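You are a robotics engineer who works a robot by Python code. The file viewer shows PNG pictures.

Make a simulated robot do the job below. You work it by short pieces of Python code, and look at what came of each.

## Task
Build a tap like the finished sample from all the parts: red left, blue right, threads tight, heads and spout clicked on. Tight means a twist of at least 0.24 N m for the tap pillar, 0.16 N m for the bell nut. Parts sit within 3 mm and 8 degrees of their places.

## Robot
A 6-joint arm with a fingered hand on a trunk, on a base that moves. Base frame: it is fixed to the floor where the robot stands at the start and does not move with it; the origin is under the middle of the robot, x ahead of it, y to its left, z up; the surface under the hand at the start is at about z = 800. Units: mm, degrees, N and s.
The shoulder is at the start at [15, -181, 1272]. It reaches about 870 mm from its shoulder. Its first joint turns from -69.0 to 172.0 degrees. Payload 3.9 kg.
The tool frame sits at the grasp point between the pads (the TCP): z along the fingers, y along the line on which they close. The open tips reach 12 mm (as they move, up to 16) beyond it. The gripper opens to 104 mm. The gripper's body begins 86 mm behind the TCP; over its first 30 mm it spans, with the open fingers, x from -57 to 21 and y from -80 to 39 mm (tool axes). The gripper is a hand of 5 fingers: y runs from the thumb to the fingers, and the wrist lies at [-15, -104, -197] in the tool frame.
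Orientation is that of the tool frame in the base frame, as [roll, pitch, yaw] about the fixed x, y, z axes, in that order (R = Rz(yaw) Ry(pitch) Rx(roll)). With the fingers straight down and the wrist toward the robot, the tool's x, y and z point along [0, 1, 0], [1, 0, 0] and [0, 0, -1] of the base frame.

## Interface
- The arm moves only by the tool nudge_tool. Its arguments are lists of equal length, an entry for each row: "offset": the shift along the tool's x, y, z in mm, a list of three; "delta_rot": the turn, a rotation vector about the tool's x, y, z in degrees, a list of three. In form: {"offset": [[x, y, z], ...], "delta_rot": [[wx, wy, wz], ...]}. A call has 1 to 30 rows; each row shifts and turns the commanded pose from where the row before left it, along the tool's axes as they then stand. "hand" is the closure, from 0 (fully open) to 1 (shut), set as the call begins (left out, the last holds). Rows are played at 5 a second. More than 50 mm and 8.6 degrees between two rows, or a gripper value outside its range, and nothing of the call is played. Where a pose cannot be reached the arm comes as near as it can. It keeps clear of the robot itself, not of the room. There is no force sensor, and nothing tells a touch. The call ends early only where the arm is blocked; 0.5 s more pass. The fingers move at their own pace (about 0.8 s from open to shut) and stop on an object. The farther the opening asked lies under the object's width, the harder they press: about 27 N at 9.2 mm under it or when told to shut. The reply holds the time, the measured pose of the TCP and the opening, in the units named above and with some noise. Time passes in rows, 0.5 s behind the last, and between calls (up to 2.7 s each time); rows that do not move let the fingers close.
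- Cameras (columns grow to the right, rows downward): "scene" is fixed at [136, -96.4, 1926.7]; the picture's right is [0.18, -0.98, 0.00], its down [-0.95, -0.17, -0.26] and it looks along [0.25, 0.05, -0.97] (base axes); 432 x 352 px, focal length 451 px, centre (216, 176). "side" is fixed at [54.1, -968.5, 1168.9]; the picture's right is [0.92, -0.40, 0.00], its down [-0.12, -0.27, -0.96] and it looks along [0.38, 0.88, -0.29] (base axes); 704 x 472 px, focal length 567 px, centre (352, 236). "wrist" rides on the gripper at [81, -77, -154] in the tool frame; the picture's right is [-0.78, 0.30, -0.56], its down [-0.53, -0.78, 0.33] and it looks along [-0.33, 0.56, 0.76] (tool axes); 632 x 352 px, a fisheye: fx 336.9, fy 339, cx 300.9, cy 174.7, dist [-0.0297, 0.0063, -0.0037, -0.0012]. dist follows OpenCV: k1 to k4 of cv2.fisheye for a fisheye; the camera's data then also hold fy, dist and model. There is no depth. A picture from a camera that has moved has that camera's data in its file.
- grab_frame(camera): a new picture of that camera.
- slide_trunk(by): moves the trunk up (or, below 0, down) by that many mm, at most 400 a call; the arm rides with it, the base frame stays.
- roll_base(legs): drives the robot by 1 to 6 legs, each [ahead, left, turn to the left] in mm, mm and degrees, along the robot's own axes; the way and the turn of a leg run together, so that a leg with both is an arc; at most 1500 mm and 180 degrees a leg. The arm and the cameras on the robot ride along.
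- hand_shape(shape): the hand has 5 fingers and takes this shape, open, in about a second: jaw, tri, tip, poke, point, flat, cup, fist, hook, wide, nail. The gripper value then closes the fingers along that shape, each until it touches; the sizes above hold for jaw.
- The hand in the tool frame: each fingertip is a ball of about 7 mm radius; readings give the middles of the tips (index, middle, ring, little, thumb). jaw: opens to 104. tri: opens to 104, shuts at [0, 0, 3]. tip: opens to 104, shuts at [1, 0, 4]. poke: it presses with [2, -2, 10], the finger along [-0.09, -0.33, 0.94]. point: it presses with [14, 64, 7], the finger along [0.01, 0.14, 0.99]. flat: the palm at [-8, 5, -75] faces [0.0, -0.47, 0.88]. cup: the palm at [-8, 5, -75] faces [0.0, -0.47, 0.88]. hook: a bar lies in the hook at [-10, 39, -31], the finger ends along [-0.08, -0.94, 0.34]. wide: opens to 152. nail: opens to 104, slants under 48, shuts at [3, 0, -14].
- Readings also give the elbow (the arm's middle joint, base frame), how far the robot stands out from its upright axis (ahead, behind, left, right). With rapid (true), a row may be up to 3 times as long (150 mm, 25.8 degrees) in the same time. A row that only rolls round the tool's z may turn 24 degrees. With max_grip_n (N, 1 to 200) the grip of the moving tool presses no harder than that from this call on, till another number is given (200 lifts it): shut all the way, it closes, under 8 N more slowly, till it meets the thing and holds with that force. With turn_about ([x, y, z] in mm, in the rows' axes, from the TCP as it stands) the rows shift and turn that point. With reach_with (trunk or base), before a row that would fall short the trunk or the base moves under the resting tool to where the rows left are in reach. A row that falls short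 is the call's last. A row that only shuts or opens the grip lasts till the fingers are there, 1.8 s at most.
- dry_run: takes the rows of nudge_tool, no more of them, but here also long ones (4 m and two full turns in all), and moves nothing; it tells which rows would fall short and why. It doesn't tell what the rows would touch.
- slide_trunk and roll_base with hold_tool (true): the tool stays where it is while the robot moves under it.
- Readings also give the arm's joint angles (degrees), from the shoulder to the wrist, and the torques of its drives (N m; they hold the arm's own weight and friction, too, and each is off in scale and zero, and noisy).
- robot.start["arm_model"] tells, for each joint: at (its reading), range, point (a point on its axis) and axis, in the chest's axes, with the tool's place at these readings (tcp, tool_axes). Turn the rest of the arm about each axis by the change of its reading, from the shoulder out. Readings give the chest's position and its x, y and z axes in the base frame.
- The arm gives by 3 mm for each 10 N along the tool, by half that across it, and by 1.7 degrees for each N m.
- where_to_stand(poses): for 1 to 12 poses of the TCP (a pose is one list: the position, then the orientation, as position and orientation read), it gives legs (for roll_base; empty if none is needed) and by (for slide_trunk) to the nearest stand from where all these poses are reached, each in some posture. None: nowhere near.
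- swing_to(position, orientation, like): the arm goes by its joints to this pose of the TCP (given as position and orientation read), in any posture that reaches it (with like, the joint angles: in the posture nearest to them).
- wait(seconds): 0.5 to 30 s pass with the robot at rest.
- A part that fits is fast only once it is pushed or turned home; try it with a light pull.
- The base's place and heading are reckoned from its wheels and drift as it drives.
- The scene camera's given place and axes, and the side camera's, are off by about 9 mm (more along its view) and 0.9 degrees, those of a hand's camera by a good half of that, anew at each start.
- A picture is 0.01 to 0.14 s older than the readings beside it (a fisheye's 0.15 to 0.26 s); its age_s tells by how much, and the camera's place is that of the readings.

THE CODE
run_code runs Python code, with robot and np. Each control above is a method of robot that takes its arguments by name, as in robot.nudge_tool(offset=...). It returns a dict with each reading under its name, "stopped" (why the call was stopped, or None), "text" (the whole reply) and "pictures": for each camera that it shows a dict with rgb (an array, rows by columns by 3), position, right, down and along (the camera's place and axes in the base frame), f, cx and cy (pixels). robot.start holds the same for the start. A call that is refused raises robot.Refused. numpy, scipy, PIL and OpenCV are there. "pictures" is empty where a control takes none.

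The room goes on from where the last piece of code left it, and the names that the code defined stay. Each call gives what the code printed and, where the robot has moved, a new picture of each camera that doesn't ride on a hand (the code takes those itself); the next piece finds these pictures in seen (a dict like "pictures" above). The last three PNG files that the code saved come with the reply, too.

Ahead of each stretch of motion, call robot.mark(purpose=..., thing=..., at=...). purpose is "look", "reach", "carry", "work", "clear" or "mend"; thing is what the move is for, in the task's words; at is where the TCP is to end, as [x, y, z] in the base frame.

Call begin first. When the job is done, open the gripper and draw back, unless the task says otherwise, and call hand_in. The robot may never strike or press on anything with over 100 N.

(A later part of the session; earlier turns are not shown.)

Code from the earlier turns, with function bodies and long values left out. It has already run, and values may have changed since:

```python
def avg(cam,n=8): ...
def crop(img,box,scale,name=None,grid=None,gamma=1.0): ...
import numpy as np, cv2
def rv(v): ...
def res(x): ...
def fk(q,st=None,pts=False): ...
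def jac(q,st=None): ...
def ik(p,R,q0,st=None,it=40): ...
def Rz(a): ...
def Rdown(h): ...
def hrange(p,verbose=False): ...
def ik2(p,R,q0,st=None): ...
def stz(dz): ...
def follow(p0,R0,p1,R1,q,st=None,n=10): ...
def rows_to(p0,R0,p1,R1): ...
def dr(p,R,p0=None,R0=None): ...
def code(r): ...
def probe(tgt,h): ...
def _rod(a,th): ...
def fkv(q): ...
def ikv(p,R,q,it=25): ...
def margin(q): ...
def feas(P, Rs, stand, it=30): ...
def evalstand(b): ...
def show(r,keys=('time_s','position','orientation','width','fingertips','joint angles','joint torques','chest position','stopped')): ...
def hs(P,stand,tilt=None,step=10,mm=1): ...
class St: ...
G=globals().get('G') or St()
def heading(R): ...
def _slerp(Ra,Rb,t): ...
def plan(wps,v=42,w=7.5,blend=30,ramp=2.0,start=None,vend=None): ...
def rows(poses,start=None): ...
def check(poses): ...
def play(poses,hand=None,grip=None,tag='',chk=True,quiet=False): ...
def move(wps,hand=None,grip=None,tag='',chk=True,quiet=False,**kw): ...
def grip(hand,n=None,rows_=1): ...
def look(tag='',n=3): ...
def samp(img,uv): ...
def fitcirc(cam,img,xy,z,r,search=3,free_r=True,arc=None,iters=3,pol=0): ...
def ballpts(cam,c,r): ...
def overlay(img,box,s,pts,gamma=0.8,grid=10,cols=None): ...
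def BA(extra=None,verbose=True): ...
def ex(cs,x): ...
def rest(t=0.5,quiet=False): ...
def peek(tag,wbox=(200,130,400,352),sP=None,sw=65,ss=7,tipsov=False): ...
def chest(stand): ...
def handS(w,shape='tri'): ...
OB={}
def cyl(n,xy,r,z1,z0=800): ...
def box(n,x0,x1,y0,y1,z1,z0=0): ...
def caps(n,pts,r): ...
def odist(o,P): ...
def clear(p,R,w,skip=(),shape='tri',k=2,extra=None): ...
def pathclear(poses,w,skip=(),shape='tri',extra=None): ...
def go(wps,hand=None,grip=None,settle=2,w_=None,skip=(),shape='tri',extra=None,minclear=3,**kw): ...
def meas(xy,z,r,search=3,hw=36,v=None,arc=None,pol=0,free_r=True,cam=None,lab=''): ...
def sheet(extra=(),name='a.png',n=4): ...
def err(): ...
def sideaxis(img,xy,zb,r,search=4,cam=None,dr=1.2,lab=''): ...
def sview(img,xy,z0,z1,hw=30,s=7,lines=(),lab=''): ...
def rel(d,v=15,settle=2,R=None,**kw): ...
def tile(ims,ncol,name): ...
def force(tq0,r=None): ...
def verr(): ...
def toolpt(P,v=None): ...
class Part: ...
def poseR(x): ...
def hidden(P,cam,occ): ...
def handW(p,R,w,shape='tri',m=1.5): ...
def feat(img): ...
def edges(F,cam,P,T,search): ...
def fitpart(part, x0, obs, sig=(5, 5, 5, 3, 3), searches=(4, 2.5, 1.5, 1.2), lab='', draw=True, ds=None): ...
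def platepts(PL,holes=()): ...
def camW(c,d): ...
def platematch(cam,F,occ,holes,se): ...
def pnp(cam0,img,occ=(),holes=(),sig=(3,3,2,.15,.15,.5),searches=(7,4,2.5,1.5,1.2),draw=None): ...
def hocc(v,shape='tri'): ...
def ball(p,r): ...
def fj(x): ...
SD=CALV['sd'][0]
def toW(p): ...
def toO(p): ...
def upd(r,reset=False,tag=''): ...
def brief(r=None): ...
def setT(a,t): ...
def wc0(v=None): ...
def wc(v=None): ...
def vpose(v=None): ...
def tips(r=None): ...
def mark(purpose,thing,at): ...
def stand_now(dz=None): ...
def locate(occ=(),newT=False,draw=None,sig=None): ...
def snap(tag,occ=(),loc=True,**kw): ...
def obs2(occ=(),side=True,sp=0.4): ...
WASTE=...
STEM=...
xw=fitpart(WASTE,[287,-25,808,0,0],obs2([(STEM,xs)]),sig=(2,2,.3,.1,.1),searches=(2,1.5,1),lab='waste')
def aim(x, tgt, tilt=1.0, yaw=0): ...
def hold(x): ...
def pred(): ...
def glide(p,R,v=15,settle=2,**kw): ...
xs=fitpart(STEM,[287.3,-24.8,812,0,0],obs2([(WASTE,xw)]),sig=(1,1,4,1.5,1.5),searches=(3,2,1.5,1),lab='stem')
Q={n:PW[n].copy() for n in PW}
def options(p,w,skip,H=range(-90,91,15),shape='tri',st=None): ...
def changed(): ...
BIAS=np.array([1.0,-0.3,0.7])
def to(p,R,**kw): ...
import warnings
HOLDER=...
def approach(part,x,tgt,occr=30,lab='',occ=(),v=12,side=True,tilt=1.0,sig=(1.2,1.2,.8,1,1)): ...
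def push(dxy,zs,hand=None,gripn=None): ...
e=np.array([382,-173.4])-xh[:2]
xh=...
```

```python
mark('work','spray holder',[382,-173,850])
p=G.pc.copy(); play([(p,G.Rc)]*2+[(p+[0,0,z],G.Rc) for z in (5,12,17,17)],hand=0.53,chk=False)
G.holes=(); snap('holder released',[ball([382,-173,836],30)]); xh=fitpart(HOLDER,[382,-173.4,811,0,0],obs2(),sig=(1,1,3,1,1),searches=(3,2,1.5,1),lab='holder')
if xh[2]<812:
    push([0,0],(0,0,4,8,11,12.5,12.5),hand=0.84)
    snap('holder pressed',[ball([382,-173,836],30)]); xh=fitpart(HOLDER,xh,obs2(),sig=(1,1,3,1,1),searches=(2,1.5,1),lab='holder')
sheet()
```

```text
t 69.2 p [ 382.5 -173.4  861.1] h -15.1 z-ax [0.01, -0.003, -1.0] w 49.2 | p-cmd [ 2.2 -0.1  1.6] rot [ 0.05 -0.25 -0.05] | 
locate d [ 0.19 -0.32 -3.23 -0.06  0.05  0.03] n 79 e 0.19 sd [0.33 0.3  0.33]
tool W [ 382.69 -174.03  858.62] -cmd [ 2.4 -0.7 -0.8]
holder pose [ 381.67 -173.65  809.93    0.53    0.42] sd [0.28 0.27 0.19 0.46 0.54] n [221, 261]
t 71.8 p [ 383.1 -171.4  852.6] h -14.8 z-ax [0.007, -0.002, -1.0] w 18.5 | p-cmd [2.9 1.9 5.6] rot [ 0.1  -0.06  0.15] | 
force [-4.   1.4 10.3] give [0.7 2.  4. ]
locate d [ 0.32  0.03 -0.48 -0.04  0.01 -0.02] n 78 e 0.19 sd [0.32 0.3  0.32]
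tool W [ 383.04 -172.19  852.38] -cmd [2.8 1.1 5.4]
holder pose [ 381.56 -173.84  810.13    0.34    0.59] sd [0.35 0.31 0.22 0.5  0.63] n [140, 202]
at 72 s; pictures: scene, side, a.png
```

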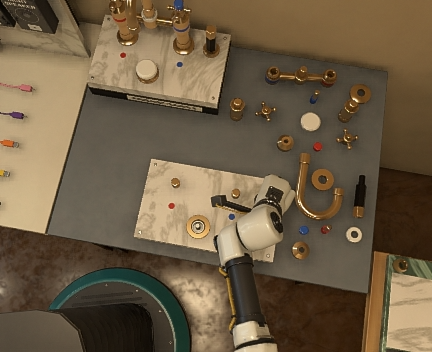

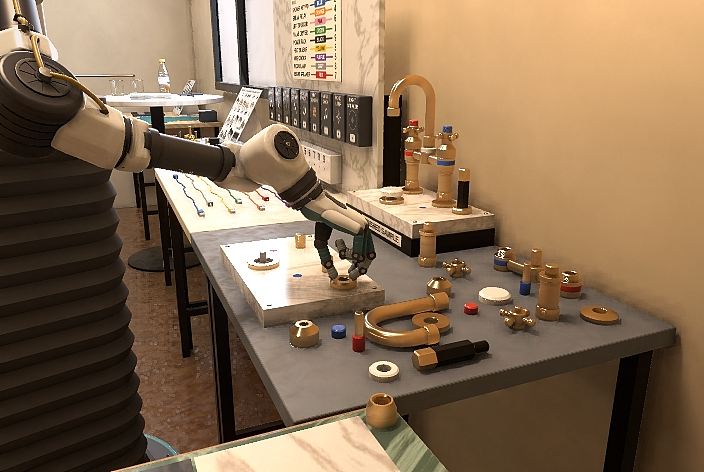

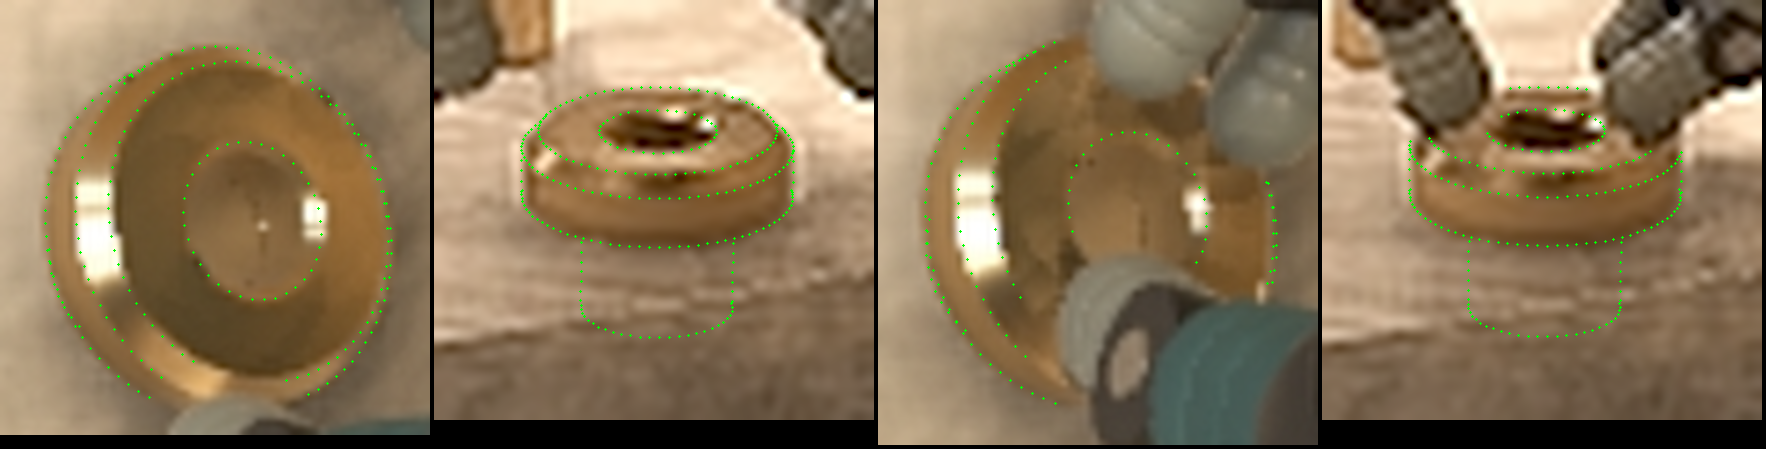

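```python
cyl('holder',[382,-173.5],22,842); G.fixed=[(WASTE,xw),(HOLDER,xh),(STEM,xs)]
mark('mend','flange',[466,-312,870])
go([(G.pc+[0,0,32],G.Rc),([420,-235,885],Rdown(-12))],skip=('holder','plate'),settle=0,blend=15,v=35)
r=robot.hand_shape(shape='tip'); upd(r); G.shape='tip'; print(r['fingertips'],r['width'])
for dz in (75,30,0,-40,-80): print(dz,hs([466,-312,812],stand_now(dz)),hs([466,-312,870],stand_now(dz)))
options([466.3,-311.8,812.5],68,['flN'],range(-45,46,10),'tip')
sdv=avg('side',3); u=SD.proj(G.p).astype(int); V=look('tip open')
tile([crop(sdv['rgb'],(u[0]-70,u[1]-80,u[0]+70,u[1]+30),6,gamma=.7),crop(V['rgb'],(200,100,450,352),3)],2,'a.png')
```

```text
clear [(37.4, 'table'), (49.7, 'spout'), (52.8, 'studR')] 5
t 73.3 p [ 422.3 -233.4  886.8] h -12.0 z-ax [0.001, 0.003, -1.0] w 14.5 | p-cmd [2.3 1.6 1.8] rot [ 0.2  -0.04  0.05] | 
[[0.6, 57.3, 3.0], [-9.2, -3.8, -42.6], [-24.8, -6.5, -55.9], [-35.7, -9.0, -62.5], [0.3, -56.8, 1.6]] 91.7
75 [(-60, -20)] [(-80, 10)]
30 [(-80, 0)] [(-100, 20)]
0 [(-90, 10)] [(-100, 30)]
-40 [(-100, 20)] [(-110, 30)]
-80 [(-110, 30)] [(-120, -50), (30, 40)]
reach [(-60, -20)] [(-45, -0.1, 'spout'), (-35, 5.9, 'spout'), (-25, 12.3, 'spout'), (-15, 19.5, 'spout'), (-5, 25.3, 'capR'), (5, 18.9, 'spout'), (15, 11.3, 'spout'), (25, 4.1, 'spout'), (35, -2.0, 'spout'), (45, -8.1, 'spout')]
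at 74 s; pictures: scene, side, a.png
```

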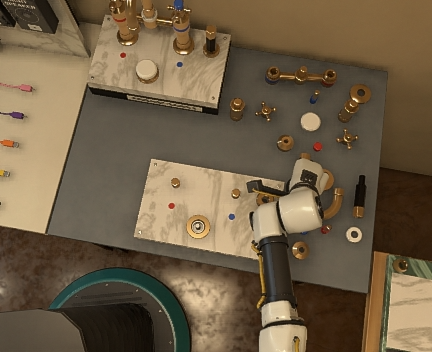

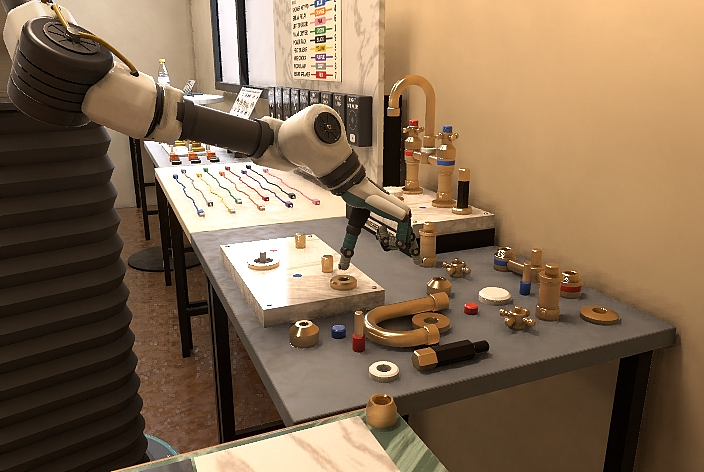

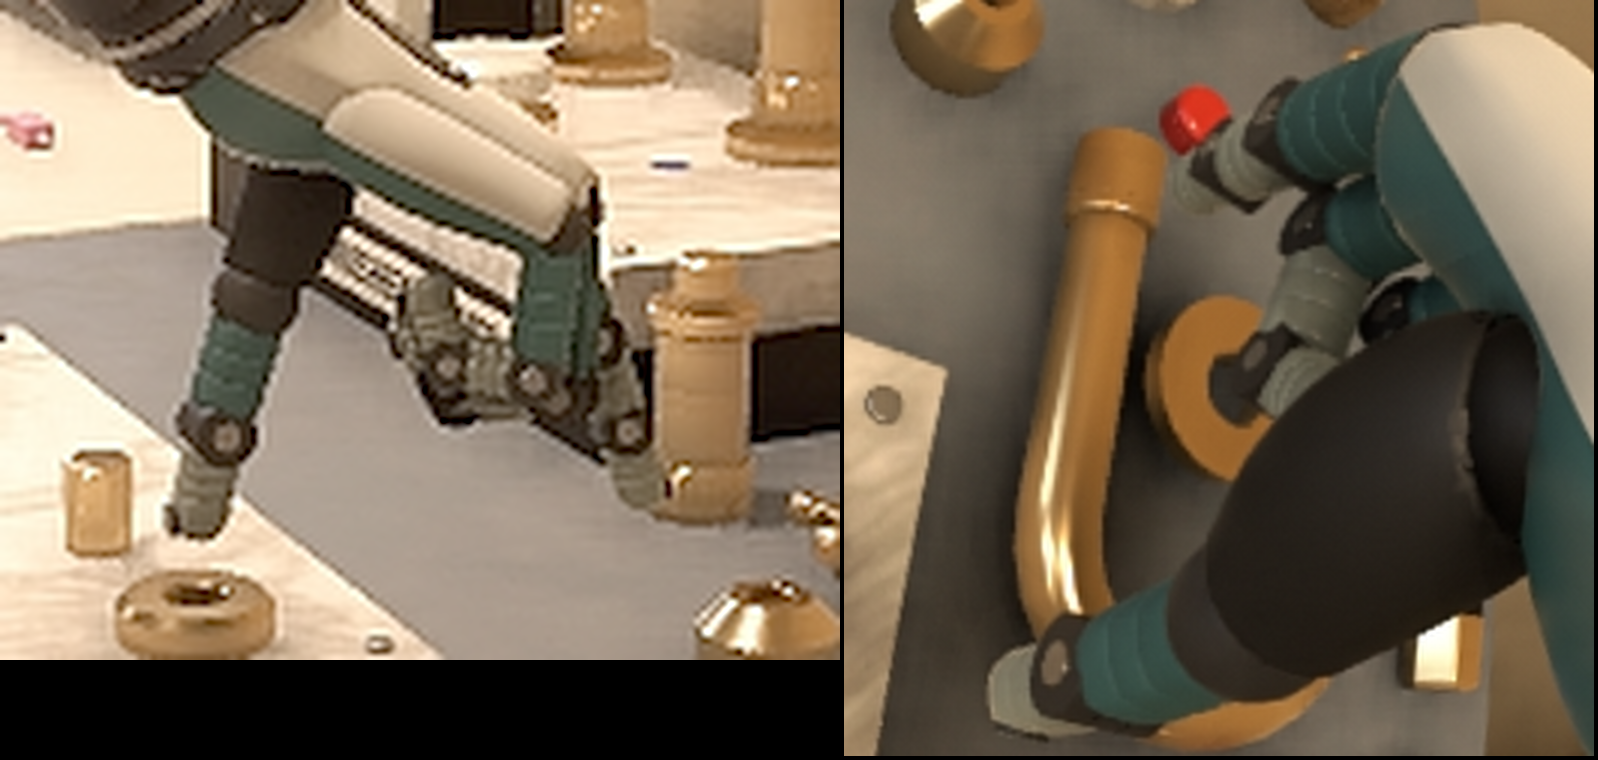

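```python
def Rt(h,a): return Rdown(h)@rv([0,-a,0])   # a>0: index/camera side goes down
print(Rt(0,50)[:,0],Rt(0,50)[:,2])
def reach(poses,st=None):
    m,q=feas(np.array([p for p,R in poses],float),np.array([R for p,R in poses]),st or stand_now(),50); return m.round(0),q
for x_ in (300,330):
  ps=[([x_,y,850],Rt(0,a)) for y,a in ((-245,0),(-245,30),(-245,50),(-225,50),(-215,40),(-200,20),(-185,0),(-185,-20))]
  for dz in (75,30): print(x_,dz,reach(ps,stand_now(dz))[0])
  print([clear(p,R,50,('flN','table'),'tip',2) for p,R in ps])
```

```text
[ 0.    0.64 -0.77] [ 0.   -0.77 -0.64]
300 75 [-20.  23.  35.  32.  36.  21.   4. -16.]
300 30 [-20. -20.  31.  35.  27. -20. -20. -20.]
[[(16.4, 'bell2'), (25.2, 'plate')], [(15.8, 'bell2'), (27.1, 'plate')], [(15.9, 'bell2'), (25.5, 'plate')], [(13.0, 'plate'), (23.1, 'holder')], [(8.8, 'plate'), (21.9, 'holder')], [(8.4, 'plate'), (16.9, 'holder')], [(8.5, 'plate'), (11.8, 'holder')], [(8.7, 'plate'), (12.1, 'holder')]]
330 75 [ 1. 26. 35. 32. 36. 25. 12. -3.]
330 30 [-20.   9.  34.  37.  31.   2. -20. -20.]
[[(18.3, 'bell2'), (25.2, 'plate')], [(17.7, 'bell2'), (27.1, 'plate')], [(17.7, 'bell2'), (25.5, 'plate')], [(13.0, 'plate'), (16.1, 'holder')], [(8.8, 'plate'), (12.0, 'holder')], [(2.3, 'holder'), (8.4, 'plate')], [(-3.5, 'holder'), (8.5, 'plate')], [(-2.9, 'holder'), (8.7, 'plate')]]
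at 74 s; pictures: none, as the robot has not moved
```

```python
FLANGE=Part([(11,0),(27.5,0),(28,.5),(28,6),(22,9.4),(16,11.5),(12,12),(11,11.3)],circ=[(27.9,.2),(28,6),(11.1,11.9),(11,0)],sil=[((28,.5),(28,6))])
FLU=Part([(11,.7),(12,0),(16,.5),(22,2.6),(28,6),(28,11.6),(27.6,12),(11,12)],circ=[(27.9,11.9),(28,6),(11.1,12)],sil=[((28,6),(28,11.6))])
go([([465,-311.5,862],Rdown(-22))],hand=0.33,shape='tip',v=30)
print(G.r['fingertips'])
snap('above flN2',draw='b.png')
xf=fitpart(FLU,[466.3,-311.8,800,0,0],obs2(side=False),sig=(3,3,.2,1,1),searches=(3,2,1.5,1),lab='flange')
u=SD.proj(G.p).astype(int); sheet([crop(G.sd['rgb'],(u[0]-60,u[1]-60,u[0]+60,u[1]+60),6,gamma=.7)])
```

```text
clear [(34.1, 'spout'), (40.3, 'flN'), (42.3, 'holder')] 6
t 76.5 p [ 469.1 -311.8  863.7] h -22.0 z-ax [0.0, -0.0, -1.0] w 67.9 | p-cmd [ 4.1 -0.3  1.7] rot [-0.   -0.    0.05] | 
[[-0.4, 41.2, 4.9], [-8.5, -3.9, -47.5], [-24.8, -7.7, -54.4], [-36.6, -8.1, -62.4], [-0.8, -43.5, 2.4]]
locate d [ 0.27 -1.15  0.08 -0.02 -0.01  0.  ] n 38 e 0.13 sd [0.34 0.34 1.17]
tool W [ 468.74 -311.92  862.18] -cmd [ 3.7 -0.4  0.2]
flange pose [ 466.44 -311.94  800.05   -1.06   -0.42] sd [0.18 0.2  0.2  0.61 0.77] n [188]
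at 77 s; pictures: scene, side, b.png, a.png
```

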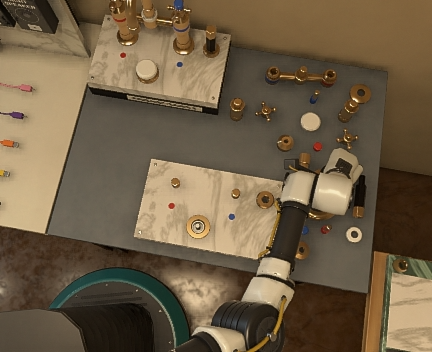

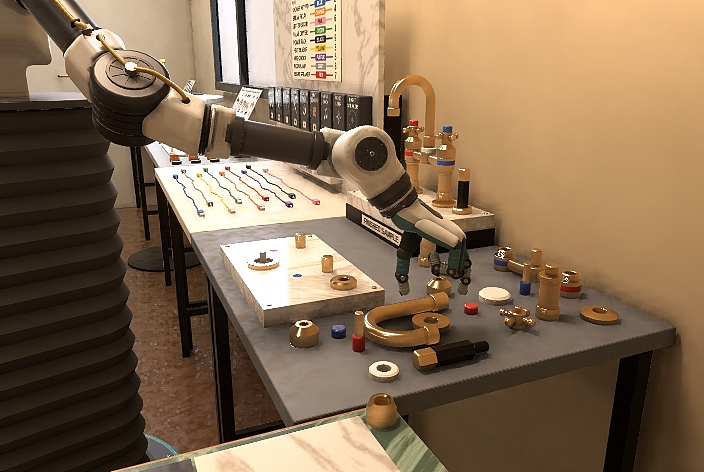

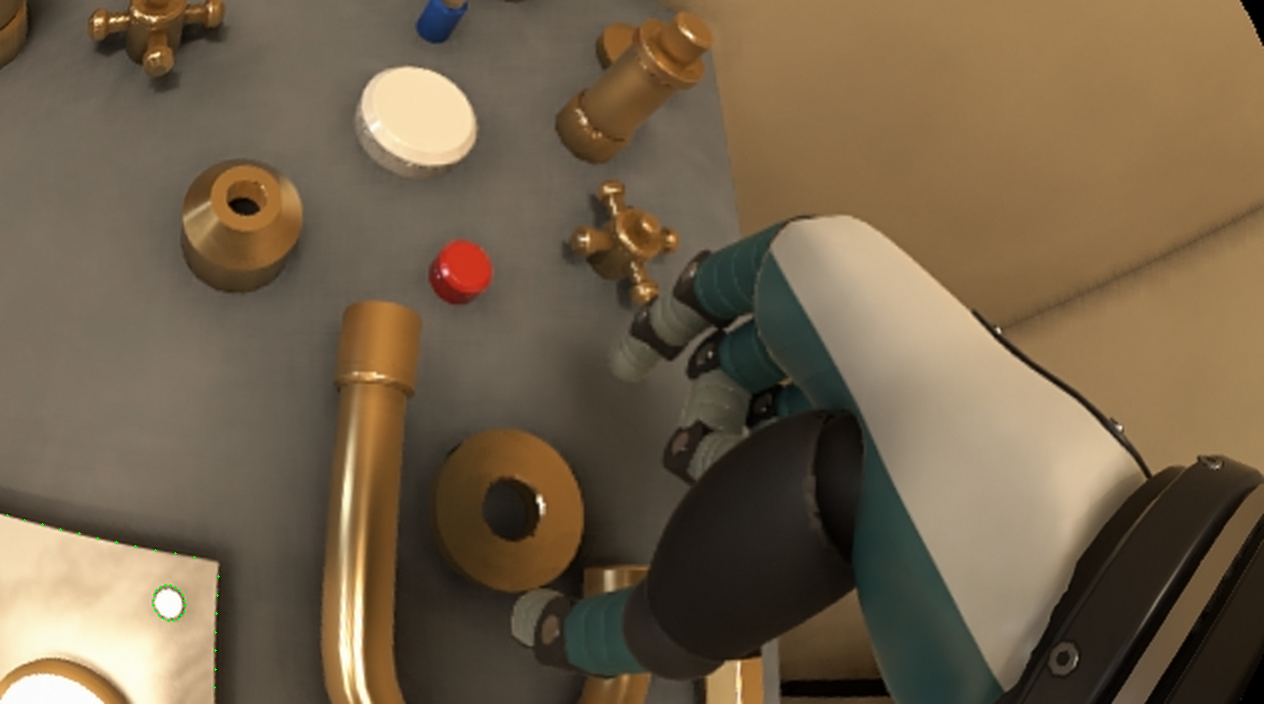

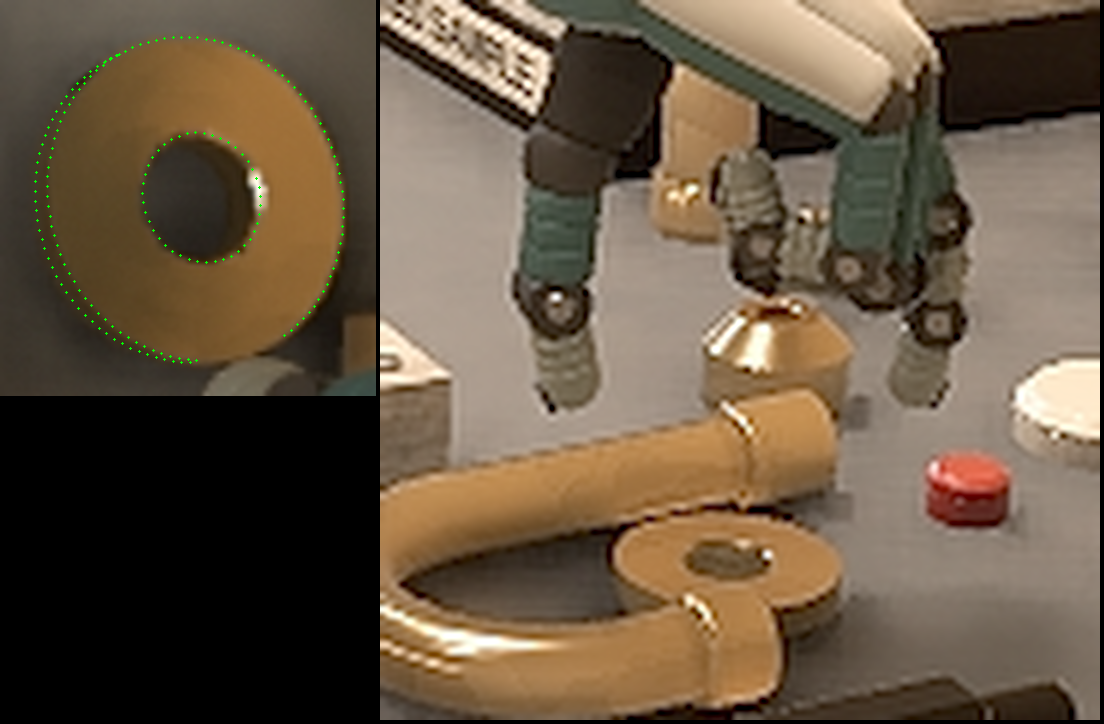

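```python
Rg=Rdown(-22)@rv([-2,0,0])
go([(np.array([466.4,-311.9,812.6])+Rg@[0,0.8,0]-[3,-0.4,0.6],Rg)],shape='tip',v=20,skip=('flN','table'))
snap('at flN2'); print(G.r['fingertips'],G.r['joint torques'])
xf=fitpart(FLU,xf,obs2(side=False),sig=(3,3,.2,1,1),searches=(3,2,1.5,1),lab='flange'); hold(xf); T=tips(); print(T[[0,4]])
u=SD.proj(G.p).astype(int); sheet([overlay(G.sd['rgb'],(u[0]-45,u[1]-45,u[0]+45,u[1]+30),8,[ballpts(SD,T[i],6.5) for i in (0,4)]),overlay(G.v['rgb'],(230,150,380,330),4,[ballpts(wc(),T[i],6.5) for i in (0,4)])])
```

```text
clear [(14.3, 'spout'), (38.7, 'head2'), (39.7, 'capR')] 5
t 78.7 p [ 465.7 -312.4  812. ] h -21.8 z-ax [0.029, -0.006, -1.0] w 67.9 | p-cmd [ 1.5 -0.6 -0.1] rot [0.39 0.17 0.25] | 
locate d [ 1.39 -1.11  0.52 -0.01 -0.02 -0.01] n 34 e 0.15 sd [0.27 0.26 1.03]
tool W [ 466.86 -312.78  814.91] -cmd [ 2.7 -1.   2.9]
[[-0.4, 41.2, 4.9], [-8.5, -3.9, -47.5], [-24.8, -7.7, -54.4], [-36.6, -8.1, -62.4], [-0.8, -43.5, 2.4]] [10.75, 15.92, -0.04, 5.93, -0.82, 0.72, 0.16]
flange pose [ 466.38 -312.47  800.12   -1.49   -1.01] sd [0.18 0.21 0.19 0.61 0.7 ] n [189]
in hand [ 0.03 -1.02 14.76] [ 0.02  0.01 -1.  ]
[[ 505.11 -328.43  811.31]
 [ 426.25 -297.44  811.14]]
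at 79 s; pictures: scene, side, a.png
```

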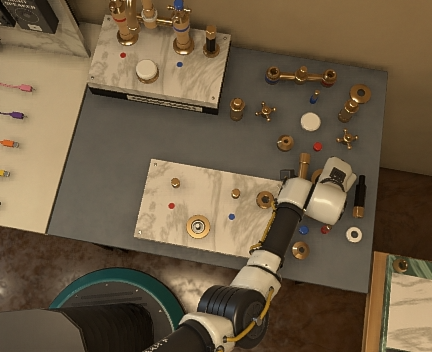

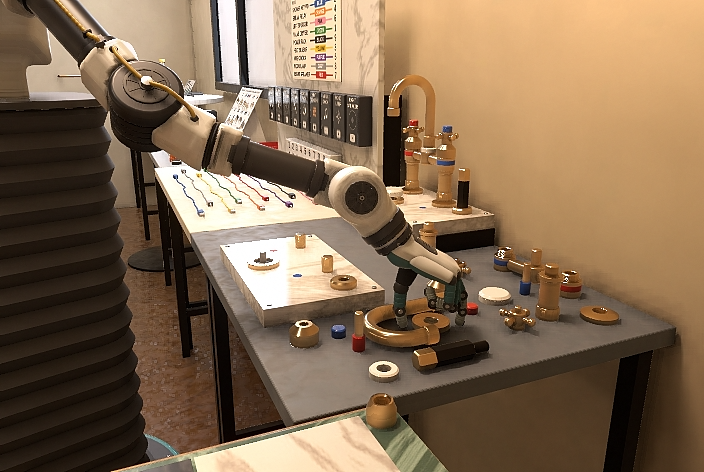

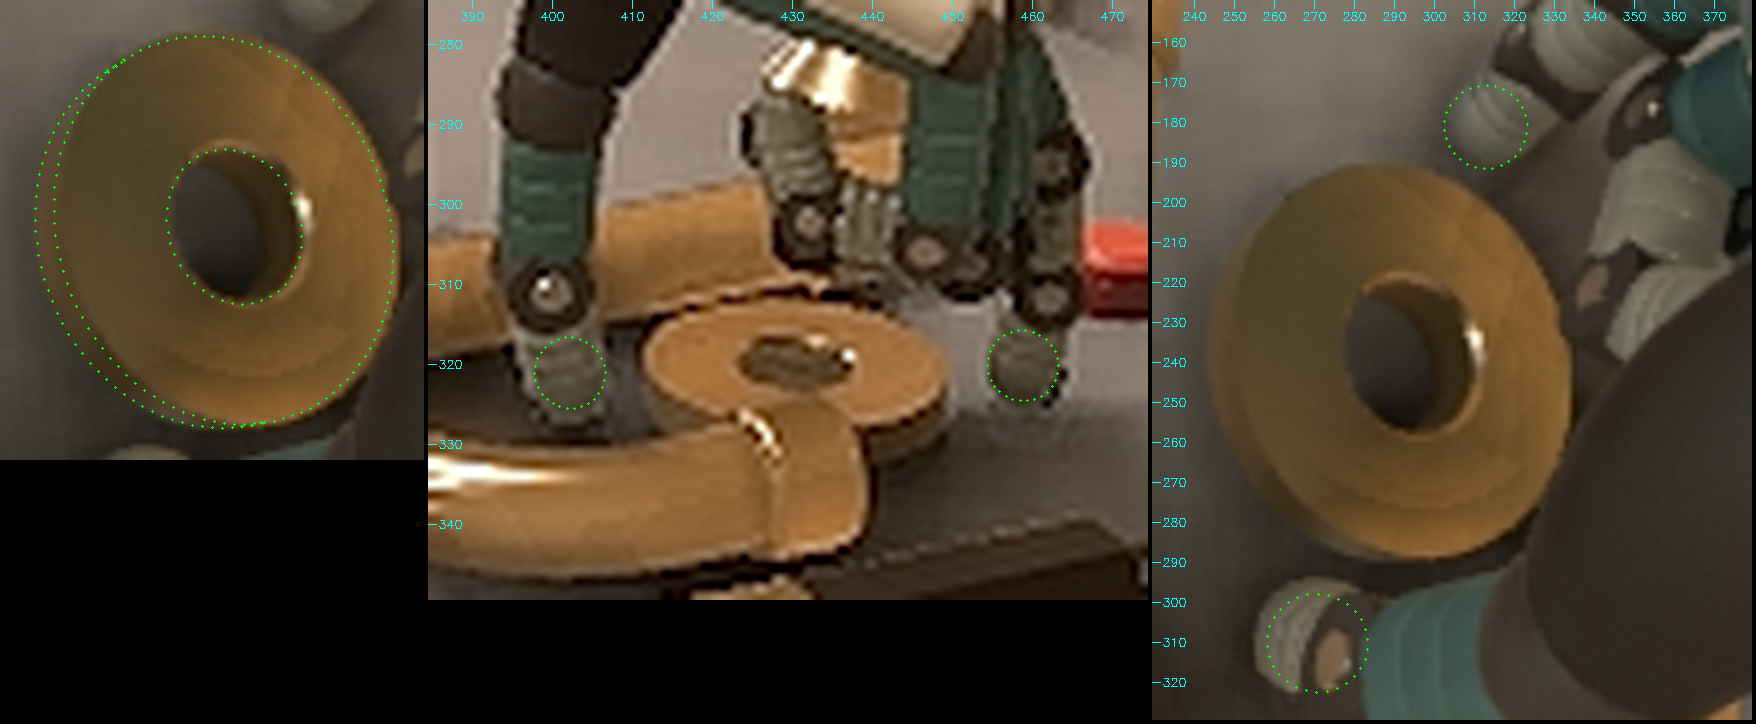

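```python
p=G.pc+[-0.5,0.3,-1.6]
play([(p,G.Rc)]*2,chk=False); grip(0.68,8); print(G.r['fingertips'])
p=G.pc.copy(); play([(p+[0,0,z],G.Rc) for z in (0,2,6,12,18,22,22,22)],chk=False); print(G.r['fingertips'])
snap('pinch flN2')
xf=fitpart(FLU,pred()+[0,0,1.5,0,0],obs2(),sig=(3,3,3,6,6),searches=(4,3,2,1.5,1),lab='flange'); hold(xf); T=tips(); print(T[[0,4]])
u=SD.proj(G.p).astype(int); sheet([overlay(G.sd['rgb'],(u[0]-45,u[1]-45,u[0]+45,u[1]+30),8,[]),overlay(G.v['rgb'],(230,150,380,330),4,[])],n=2)
```

```text
t 79.1 p [ 466.  -311.6  812.8] h -21.8 z-ax [0.033, -0.007, -0.999] w 68.0 | p-cmd [ 2.4 -0.1  2.3] rot [ 0.32 -0.02  0.25] | 
t 80.5 p [ 465.9 -311.4  813.2] h -21.8 z-ax [0.031, -0.007, -0.999] w 47.5 | p-cmd [2.3 0.1 2.7] rot [0.35 0.07 0.25] | 
[[0.0, 29.1, 3.4], [-9.3, -4.2, -52.8], [-24.4, -6.8, -61.1], [-36.0, -7.8, -66.6], [0.3, -33.7, 3.2]]
t 82.2 p [ 465.4 -310.   832.2] h -21.8 z-ax [0.033, -0.007, -0.999] w 47.4 | p-cmd [ 1.8  1.5 -0.3] rot [ 0.32 -0.02  0.25] | 
[[0.0, 29.1, 3.4], [-9.3, -3.0, -59.1], [-25.2, -4.3, -65.8], [-36.8, -5.9, -70.0], [0.3, -33.7, 3.2]]
locate d [ 0.35 -0.74  0.29 -0.01 -0.01 -0.  ] n 36 e 0.10 sd [0.29 0.28 1.  ]
tool W [ 465.42 -311.61  832.33] -cmd [ 1.8 -0.1 -0.1]
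flange pose [ 464.39 -310.43  820.64   -1.37   -0.34] sd [0.17 0.19 0.19 0.43 0.54] n [160, 174]
in hand [ 0.66 -1.76 11.64] [ 0.03  0.02 -1.  ]
[[ 492.54 -322.43  829.84]
 [ 434.35 -298.87  828.07]]
at 82 s; pictures: scene, side, a.png
```

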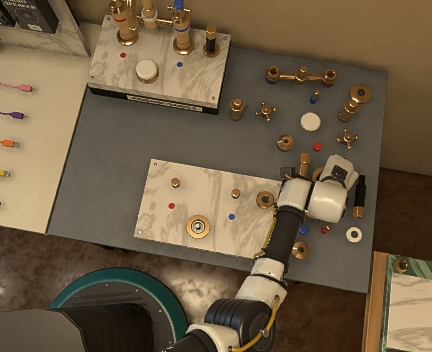

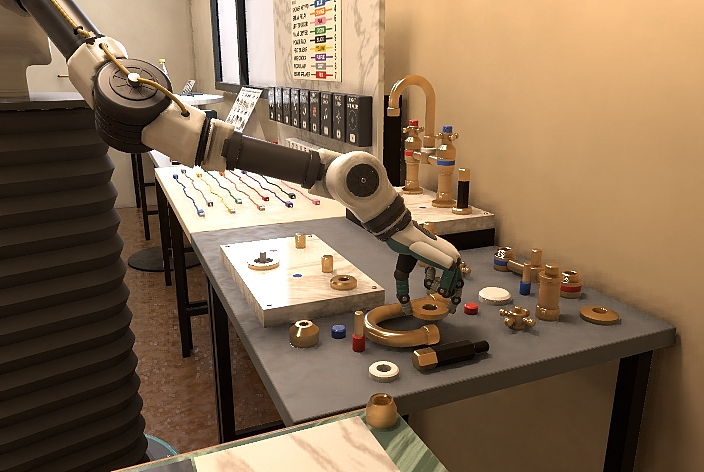

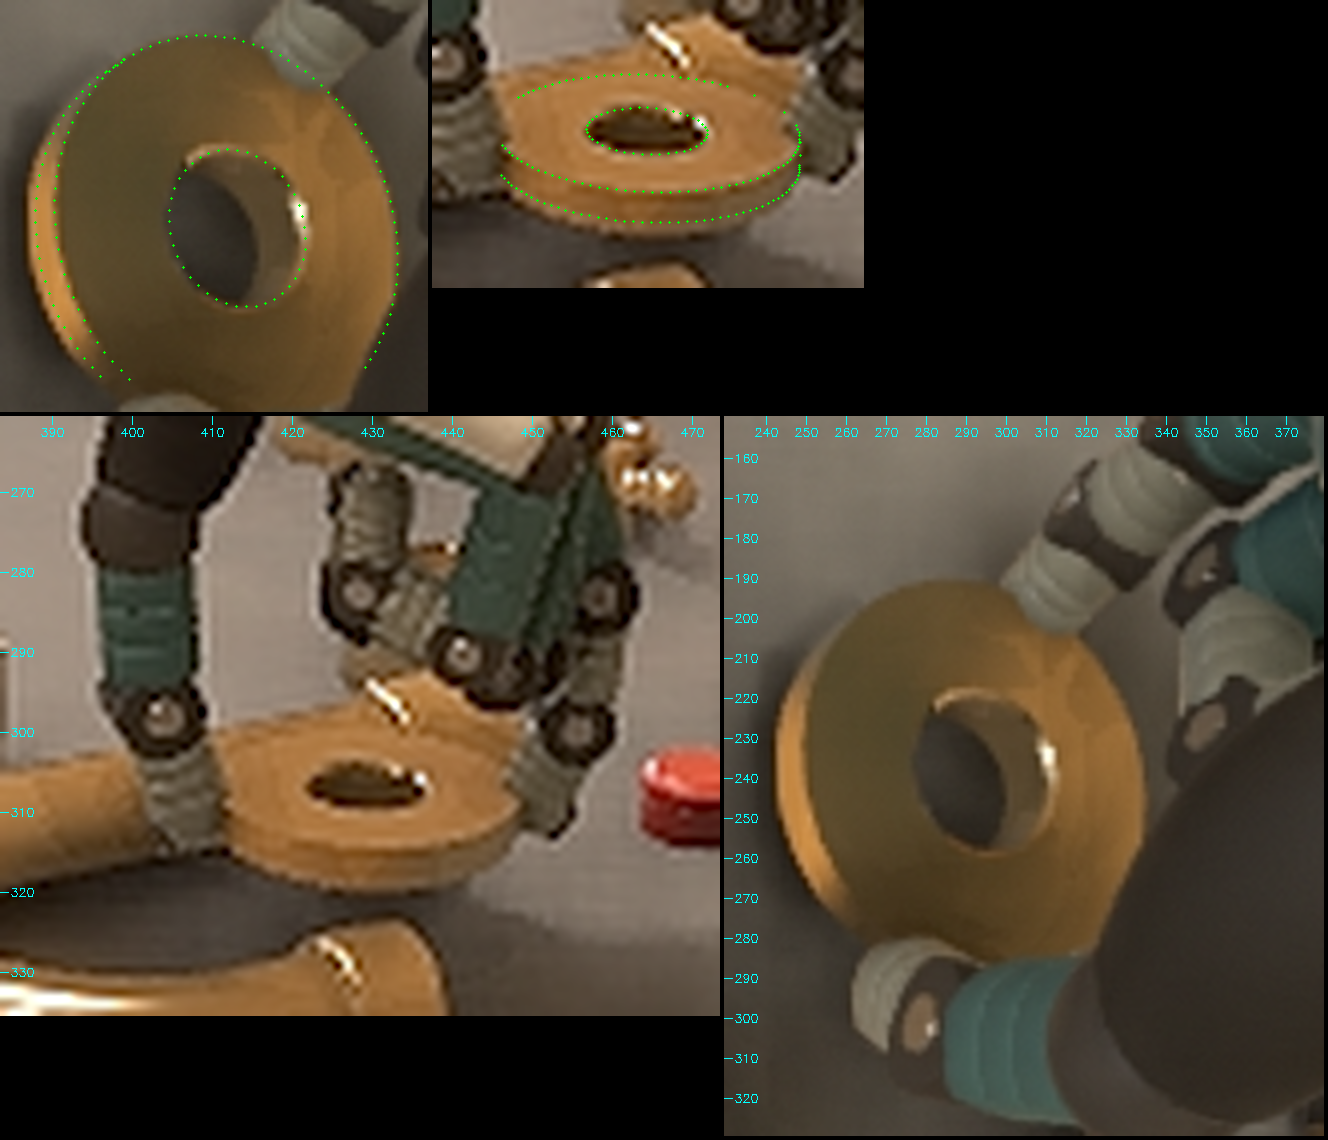

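```python
FLU=Part([(11,.7),(12,0),(17,.3),(23,2),(28,4.3),(28,11.6),(27.6,12),(11,12)],circ=[(27.9,11.9),(28,4.3),(11.1,12)],sil=[((28,4.3),(28,11.6))])
del OB['flN']
def disc(n=12,z=4): return [[26*np.cos(a),26*np.sin(a)-1.5,z,4.5] for a in np.arange(n)*2*np.pi/n]
mark('mend','flange',[312,-248,856])
go([(G.pc+[0,0,30],G.Rc),([400,-270,872],Rt(-10,15)),([312,-248,858],Rt(0,50))],shape='tip',extra=disc(),v=24,w=6,skip=('table',),blend=25)
print(G.r['fingertips'])
snap('tilted',loc=False); print(pred())
u=SD.proj(G.p).astype(int); sheet([overlay(G.sd['rgb'],(u[0]-55,u[1]-55,u[0]+55,u[1]+45),7,[]),overlay(G.v['rgb'],(200,150,380,330),4,[])],n=2)
```

```text
clear [(11.5, 'spout'), (15.1, 'plate'), (20.4, 'bell2')] 13
t 86.1 p [ 313.4 -249.1  859.9] h 0.0 z-ax [0.001, -0.763, -0.647] w 47.4 | p-cmd [ 1.4 -1.1  1.9] rot [ 0.3  -0.13  0.  ] | 
[[0.0, 29.1, 3.4], [-9.3, -3.0, -59.1], [-25.2, -4.3, -65.8], [-36.8, -5.9, -70.0], [1.1, -33.5, 2.8]]
tool W [ 313.85 -250.7   859.88] -cmd [ 1.9 -2.7  1.9]
[ 312.06 -259.14  851.85  -51.11    1.12]
at 86 s; pictures: scene, side, a.png
```

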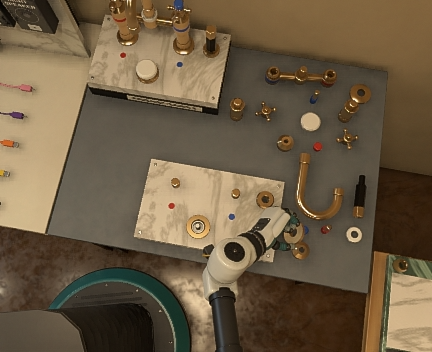

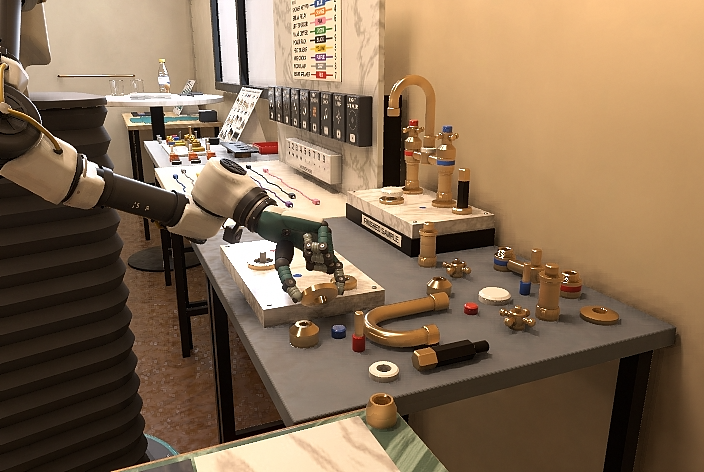

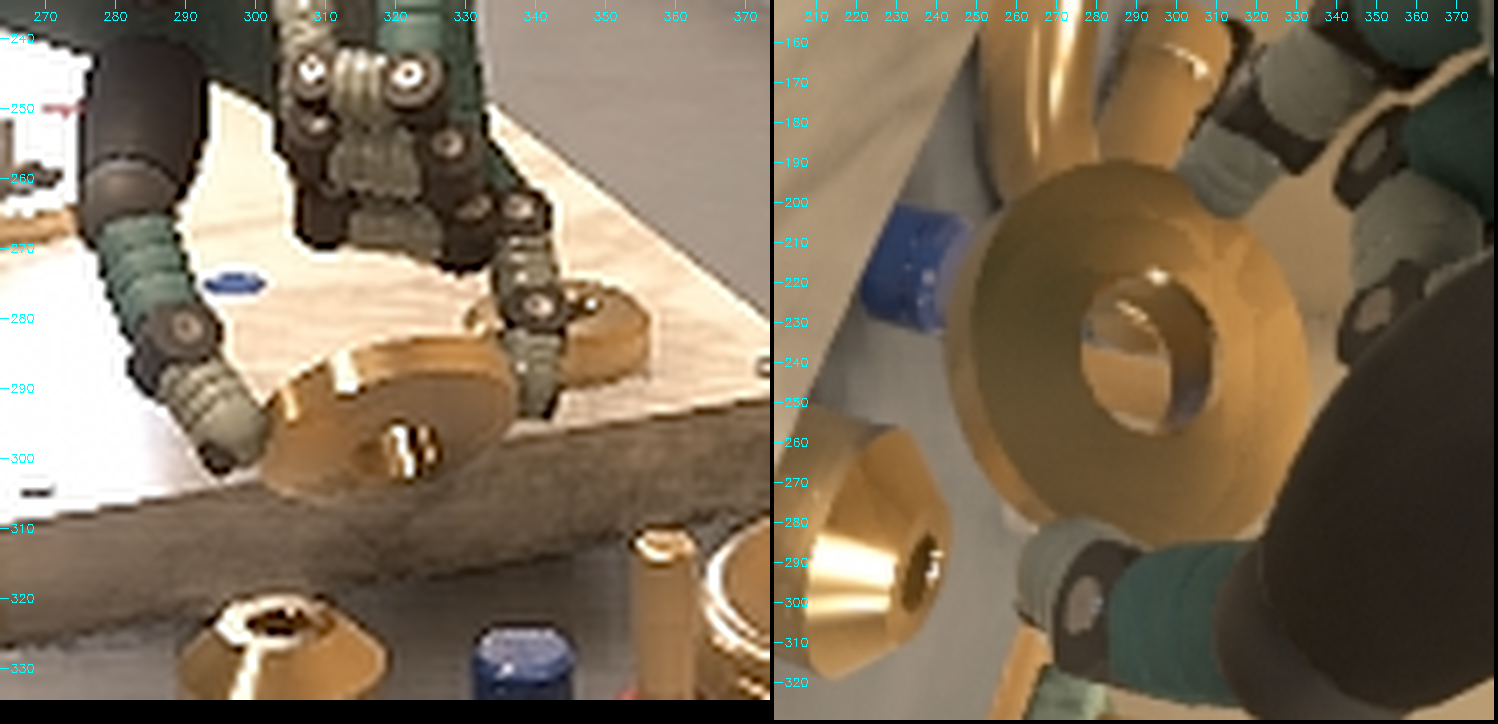

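```python
locate([ball(G.p,34)],draw='b.png')
xf=fitpart(FLU,pred(),obs2(),sig=(2,2,2,3,3),searches=(3,2,1.5,1),lab='flange'); hold(xf)
def Cof(a):
    s,c=np.sin(np.radians(a)),np.cos(np.radians(a))
    K,rho=(np.array([-215.5,826.3]),28) if a<90 else (np.array([-215.5,830]),24.3)
    return K-rho*np.array([c,-s])-3.6*np.array([s,c])
def flip_pose(a,t,off):
    R=Rt(0,t); y,z=Cof(a); return (np.array([312,y,z])-3.2*R[:,2]*1-off*[0,1,1],R)
off=vpose()[0]-G.pc; print(off)
p0=flip_pose(50,50,off)
P=plan([(p0[0]+[0,-6,0],p0[1]),p0],v=8,blend=4)+[flip_pose(a,t,off) for a,t in ((54,49),(60,47),(66,45),(72,43),(78,41),(84,39),(90,37))]
print(pathclear(P,48,('table',),'tip'))
tq0=np.array(G.r['joint torques'])
play(P+[P[-1]]*2); print(G.r['fingertips'],force(tq0))
snap('flip90',[ball(G.p,34)])
xf=fitpart(FLU,np.r_[312,Cof(90)[0]-8.4,Cof(90)[1],-90,0],obs2(),sig=(3,3,3,10,5),searches=(4,3,2,1.5,1),lab='flange'); hold(xf)
u=SD.proj(G.p).astype(int); sheet([overlay(G.sd['rgb'],(u[0]-55,u[1]-55,u[0]+55,u[1]+45),7,[]),overlay(G.v['rgb'],(200,150,380,330),4,[])],n=4)
```

```text
locate d [-1.44 -0.07 -0.51  0.01  0.01  0.01] n 72 e 0.19 sd [0.18 0.69 0.42]
tool W [ 312.44 -250.75  859.32] -cmd [ 0.4 -2.8  1.3]
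flange pose [ 310.79 -258.92  850.4   -49.61    1.53] sd [0.18 0.3  0.1  0.45 0.57] n [163, 145]
in hand [ 1.51 -1.63 12.  ] [-0.    0.02 -1.  ]
[ 0.44 -2.75  1.32]
[(13.8, 'plate'), (17.3, 'bell2'), (19.0, 'holder')]
t 89.1 p [ 314.  -216.3  857.5] h 0.2 z-ax [0.003, -0.602, -0.799] w 47.4 | p-cmd [ 2.  -1.8  1.9] rot [0.   0.   0.25] | 
[[0.0, 29.1, 3.4], [-9.3, -3.0, -59.1], [-25.2, -4.3, -65.8], [-36.8, -5.9, -70.0], [0.3, -33.1, 3.2]] [-0.66 -0.62  0.42]
locate d [-0.39 -0.33 -0.34 -0.1  -0.02  0.03] n 131 e 0.21 sd [0.17 0.21 0.2 ]
tool W [ 312.86 -216.59  856.35] -cmd [ 0.9 -2.2  0.8]
flange pose [ 311.13 -229.03  852.75  -87.8    -1.29] sd [0.18 0.24 0.2  0.84 1.43] n [117, 179]
in hand [-7.77 -1.78 10.35] [ 0.78 -0.01 -0.63]
at 89 s; pictures: scene, side, b.png, a.png
```

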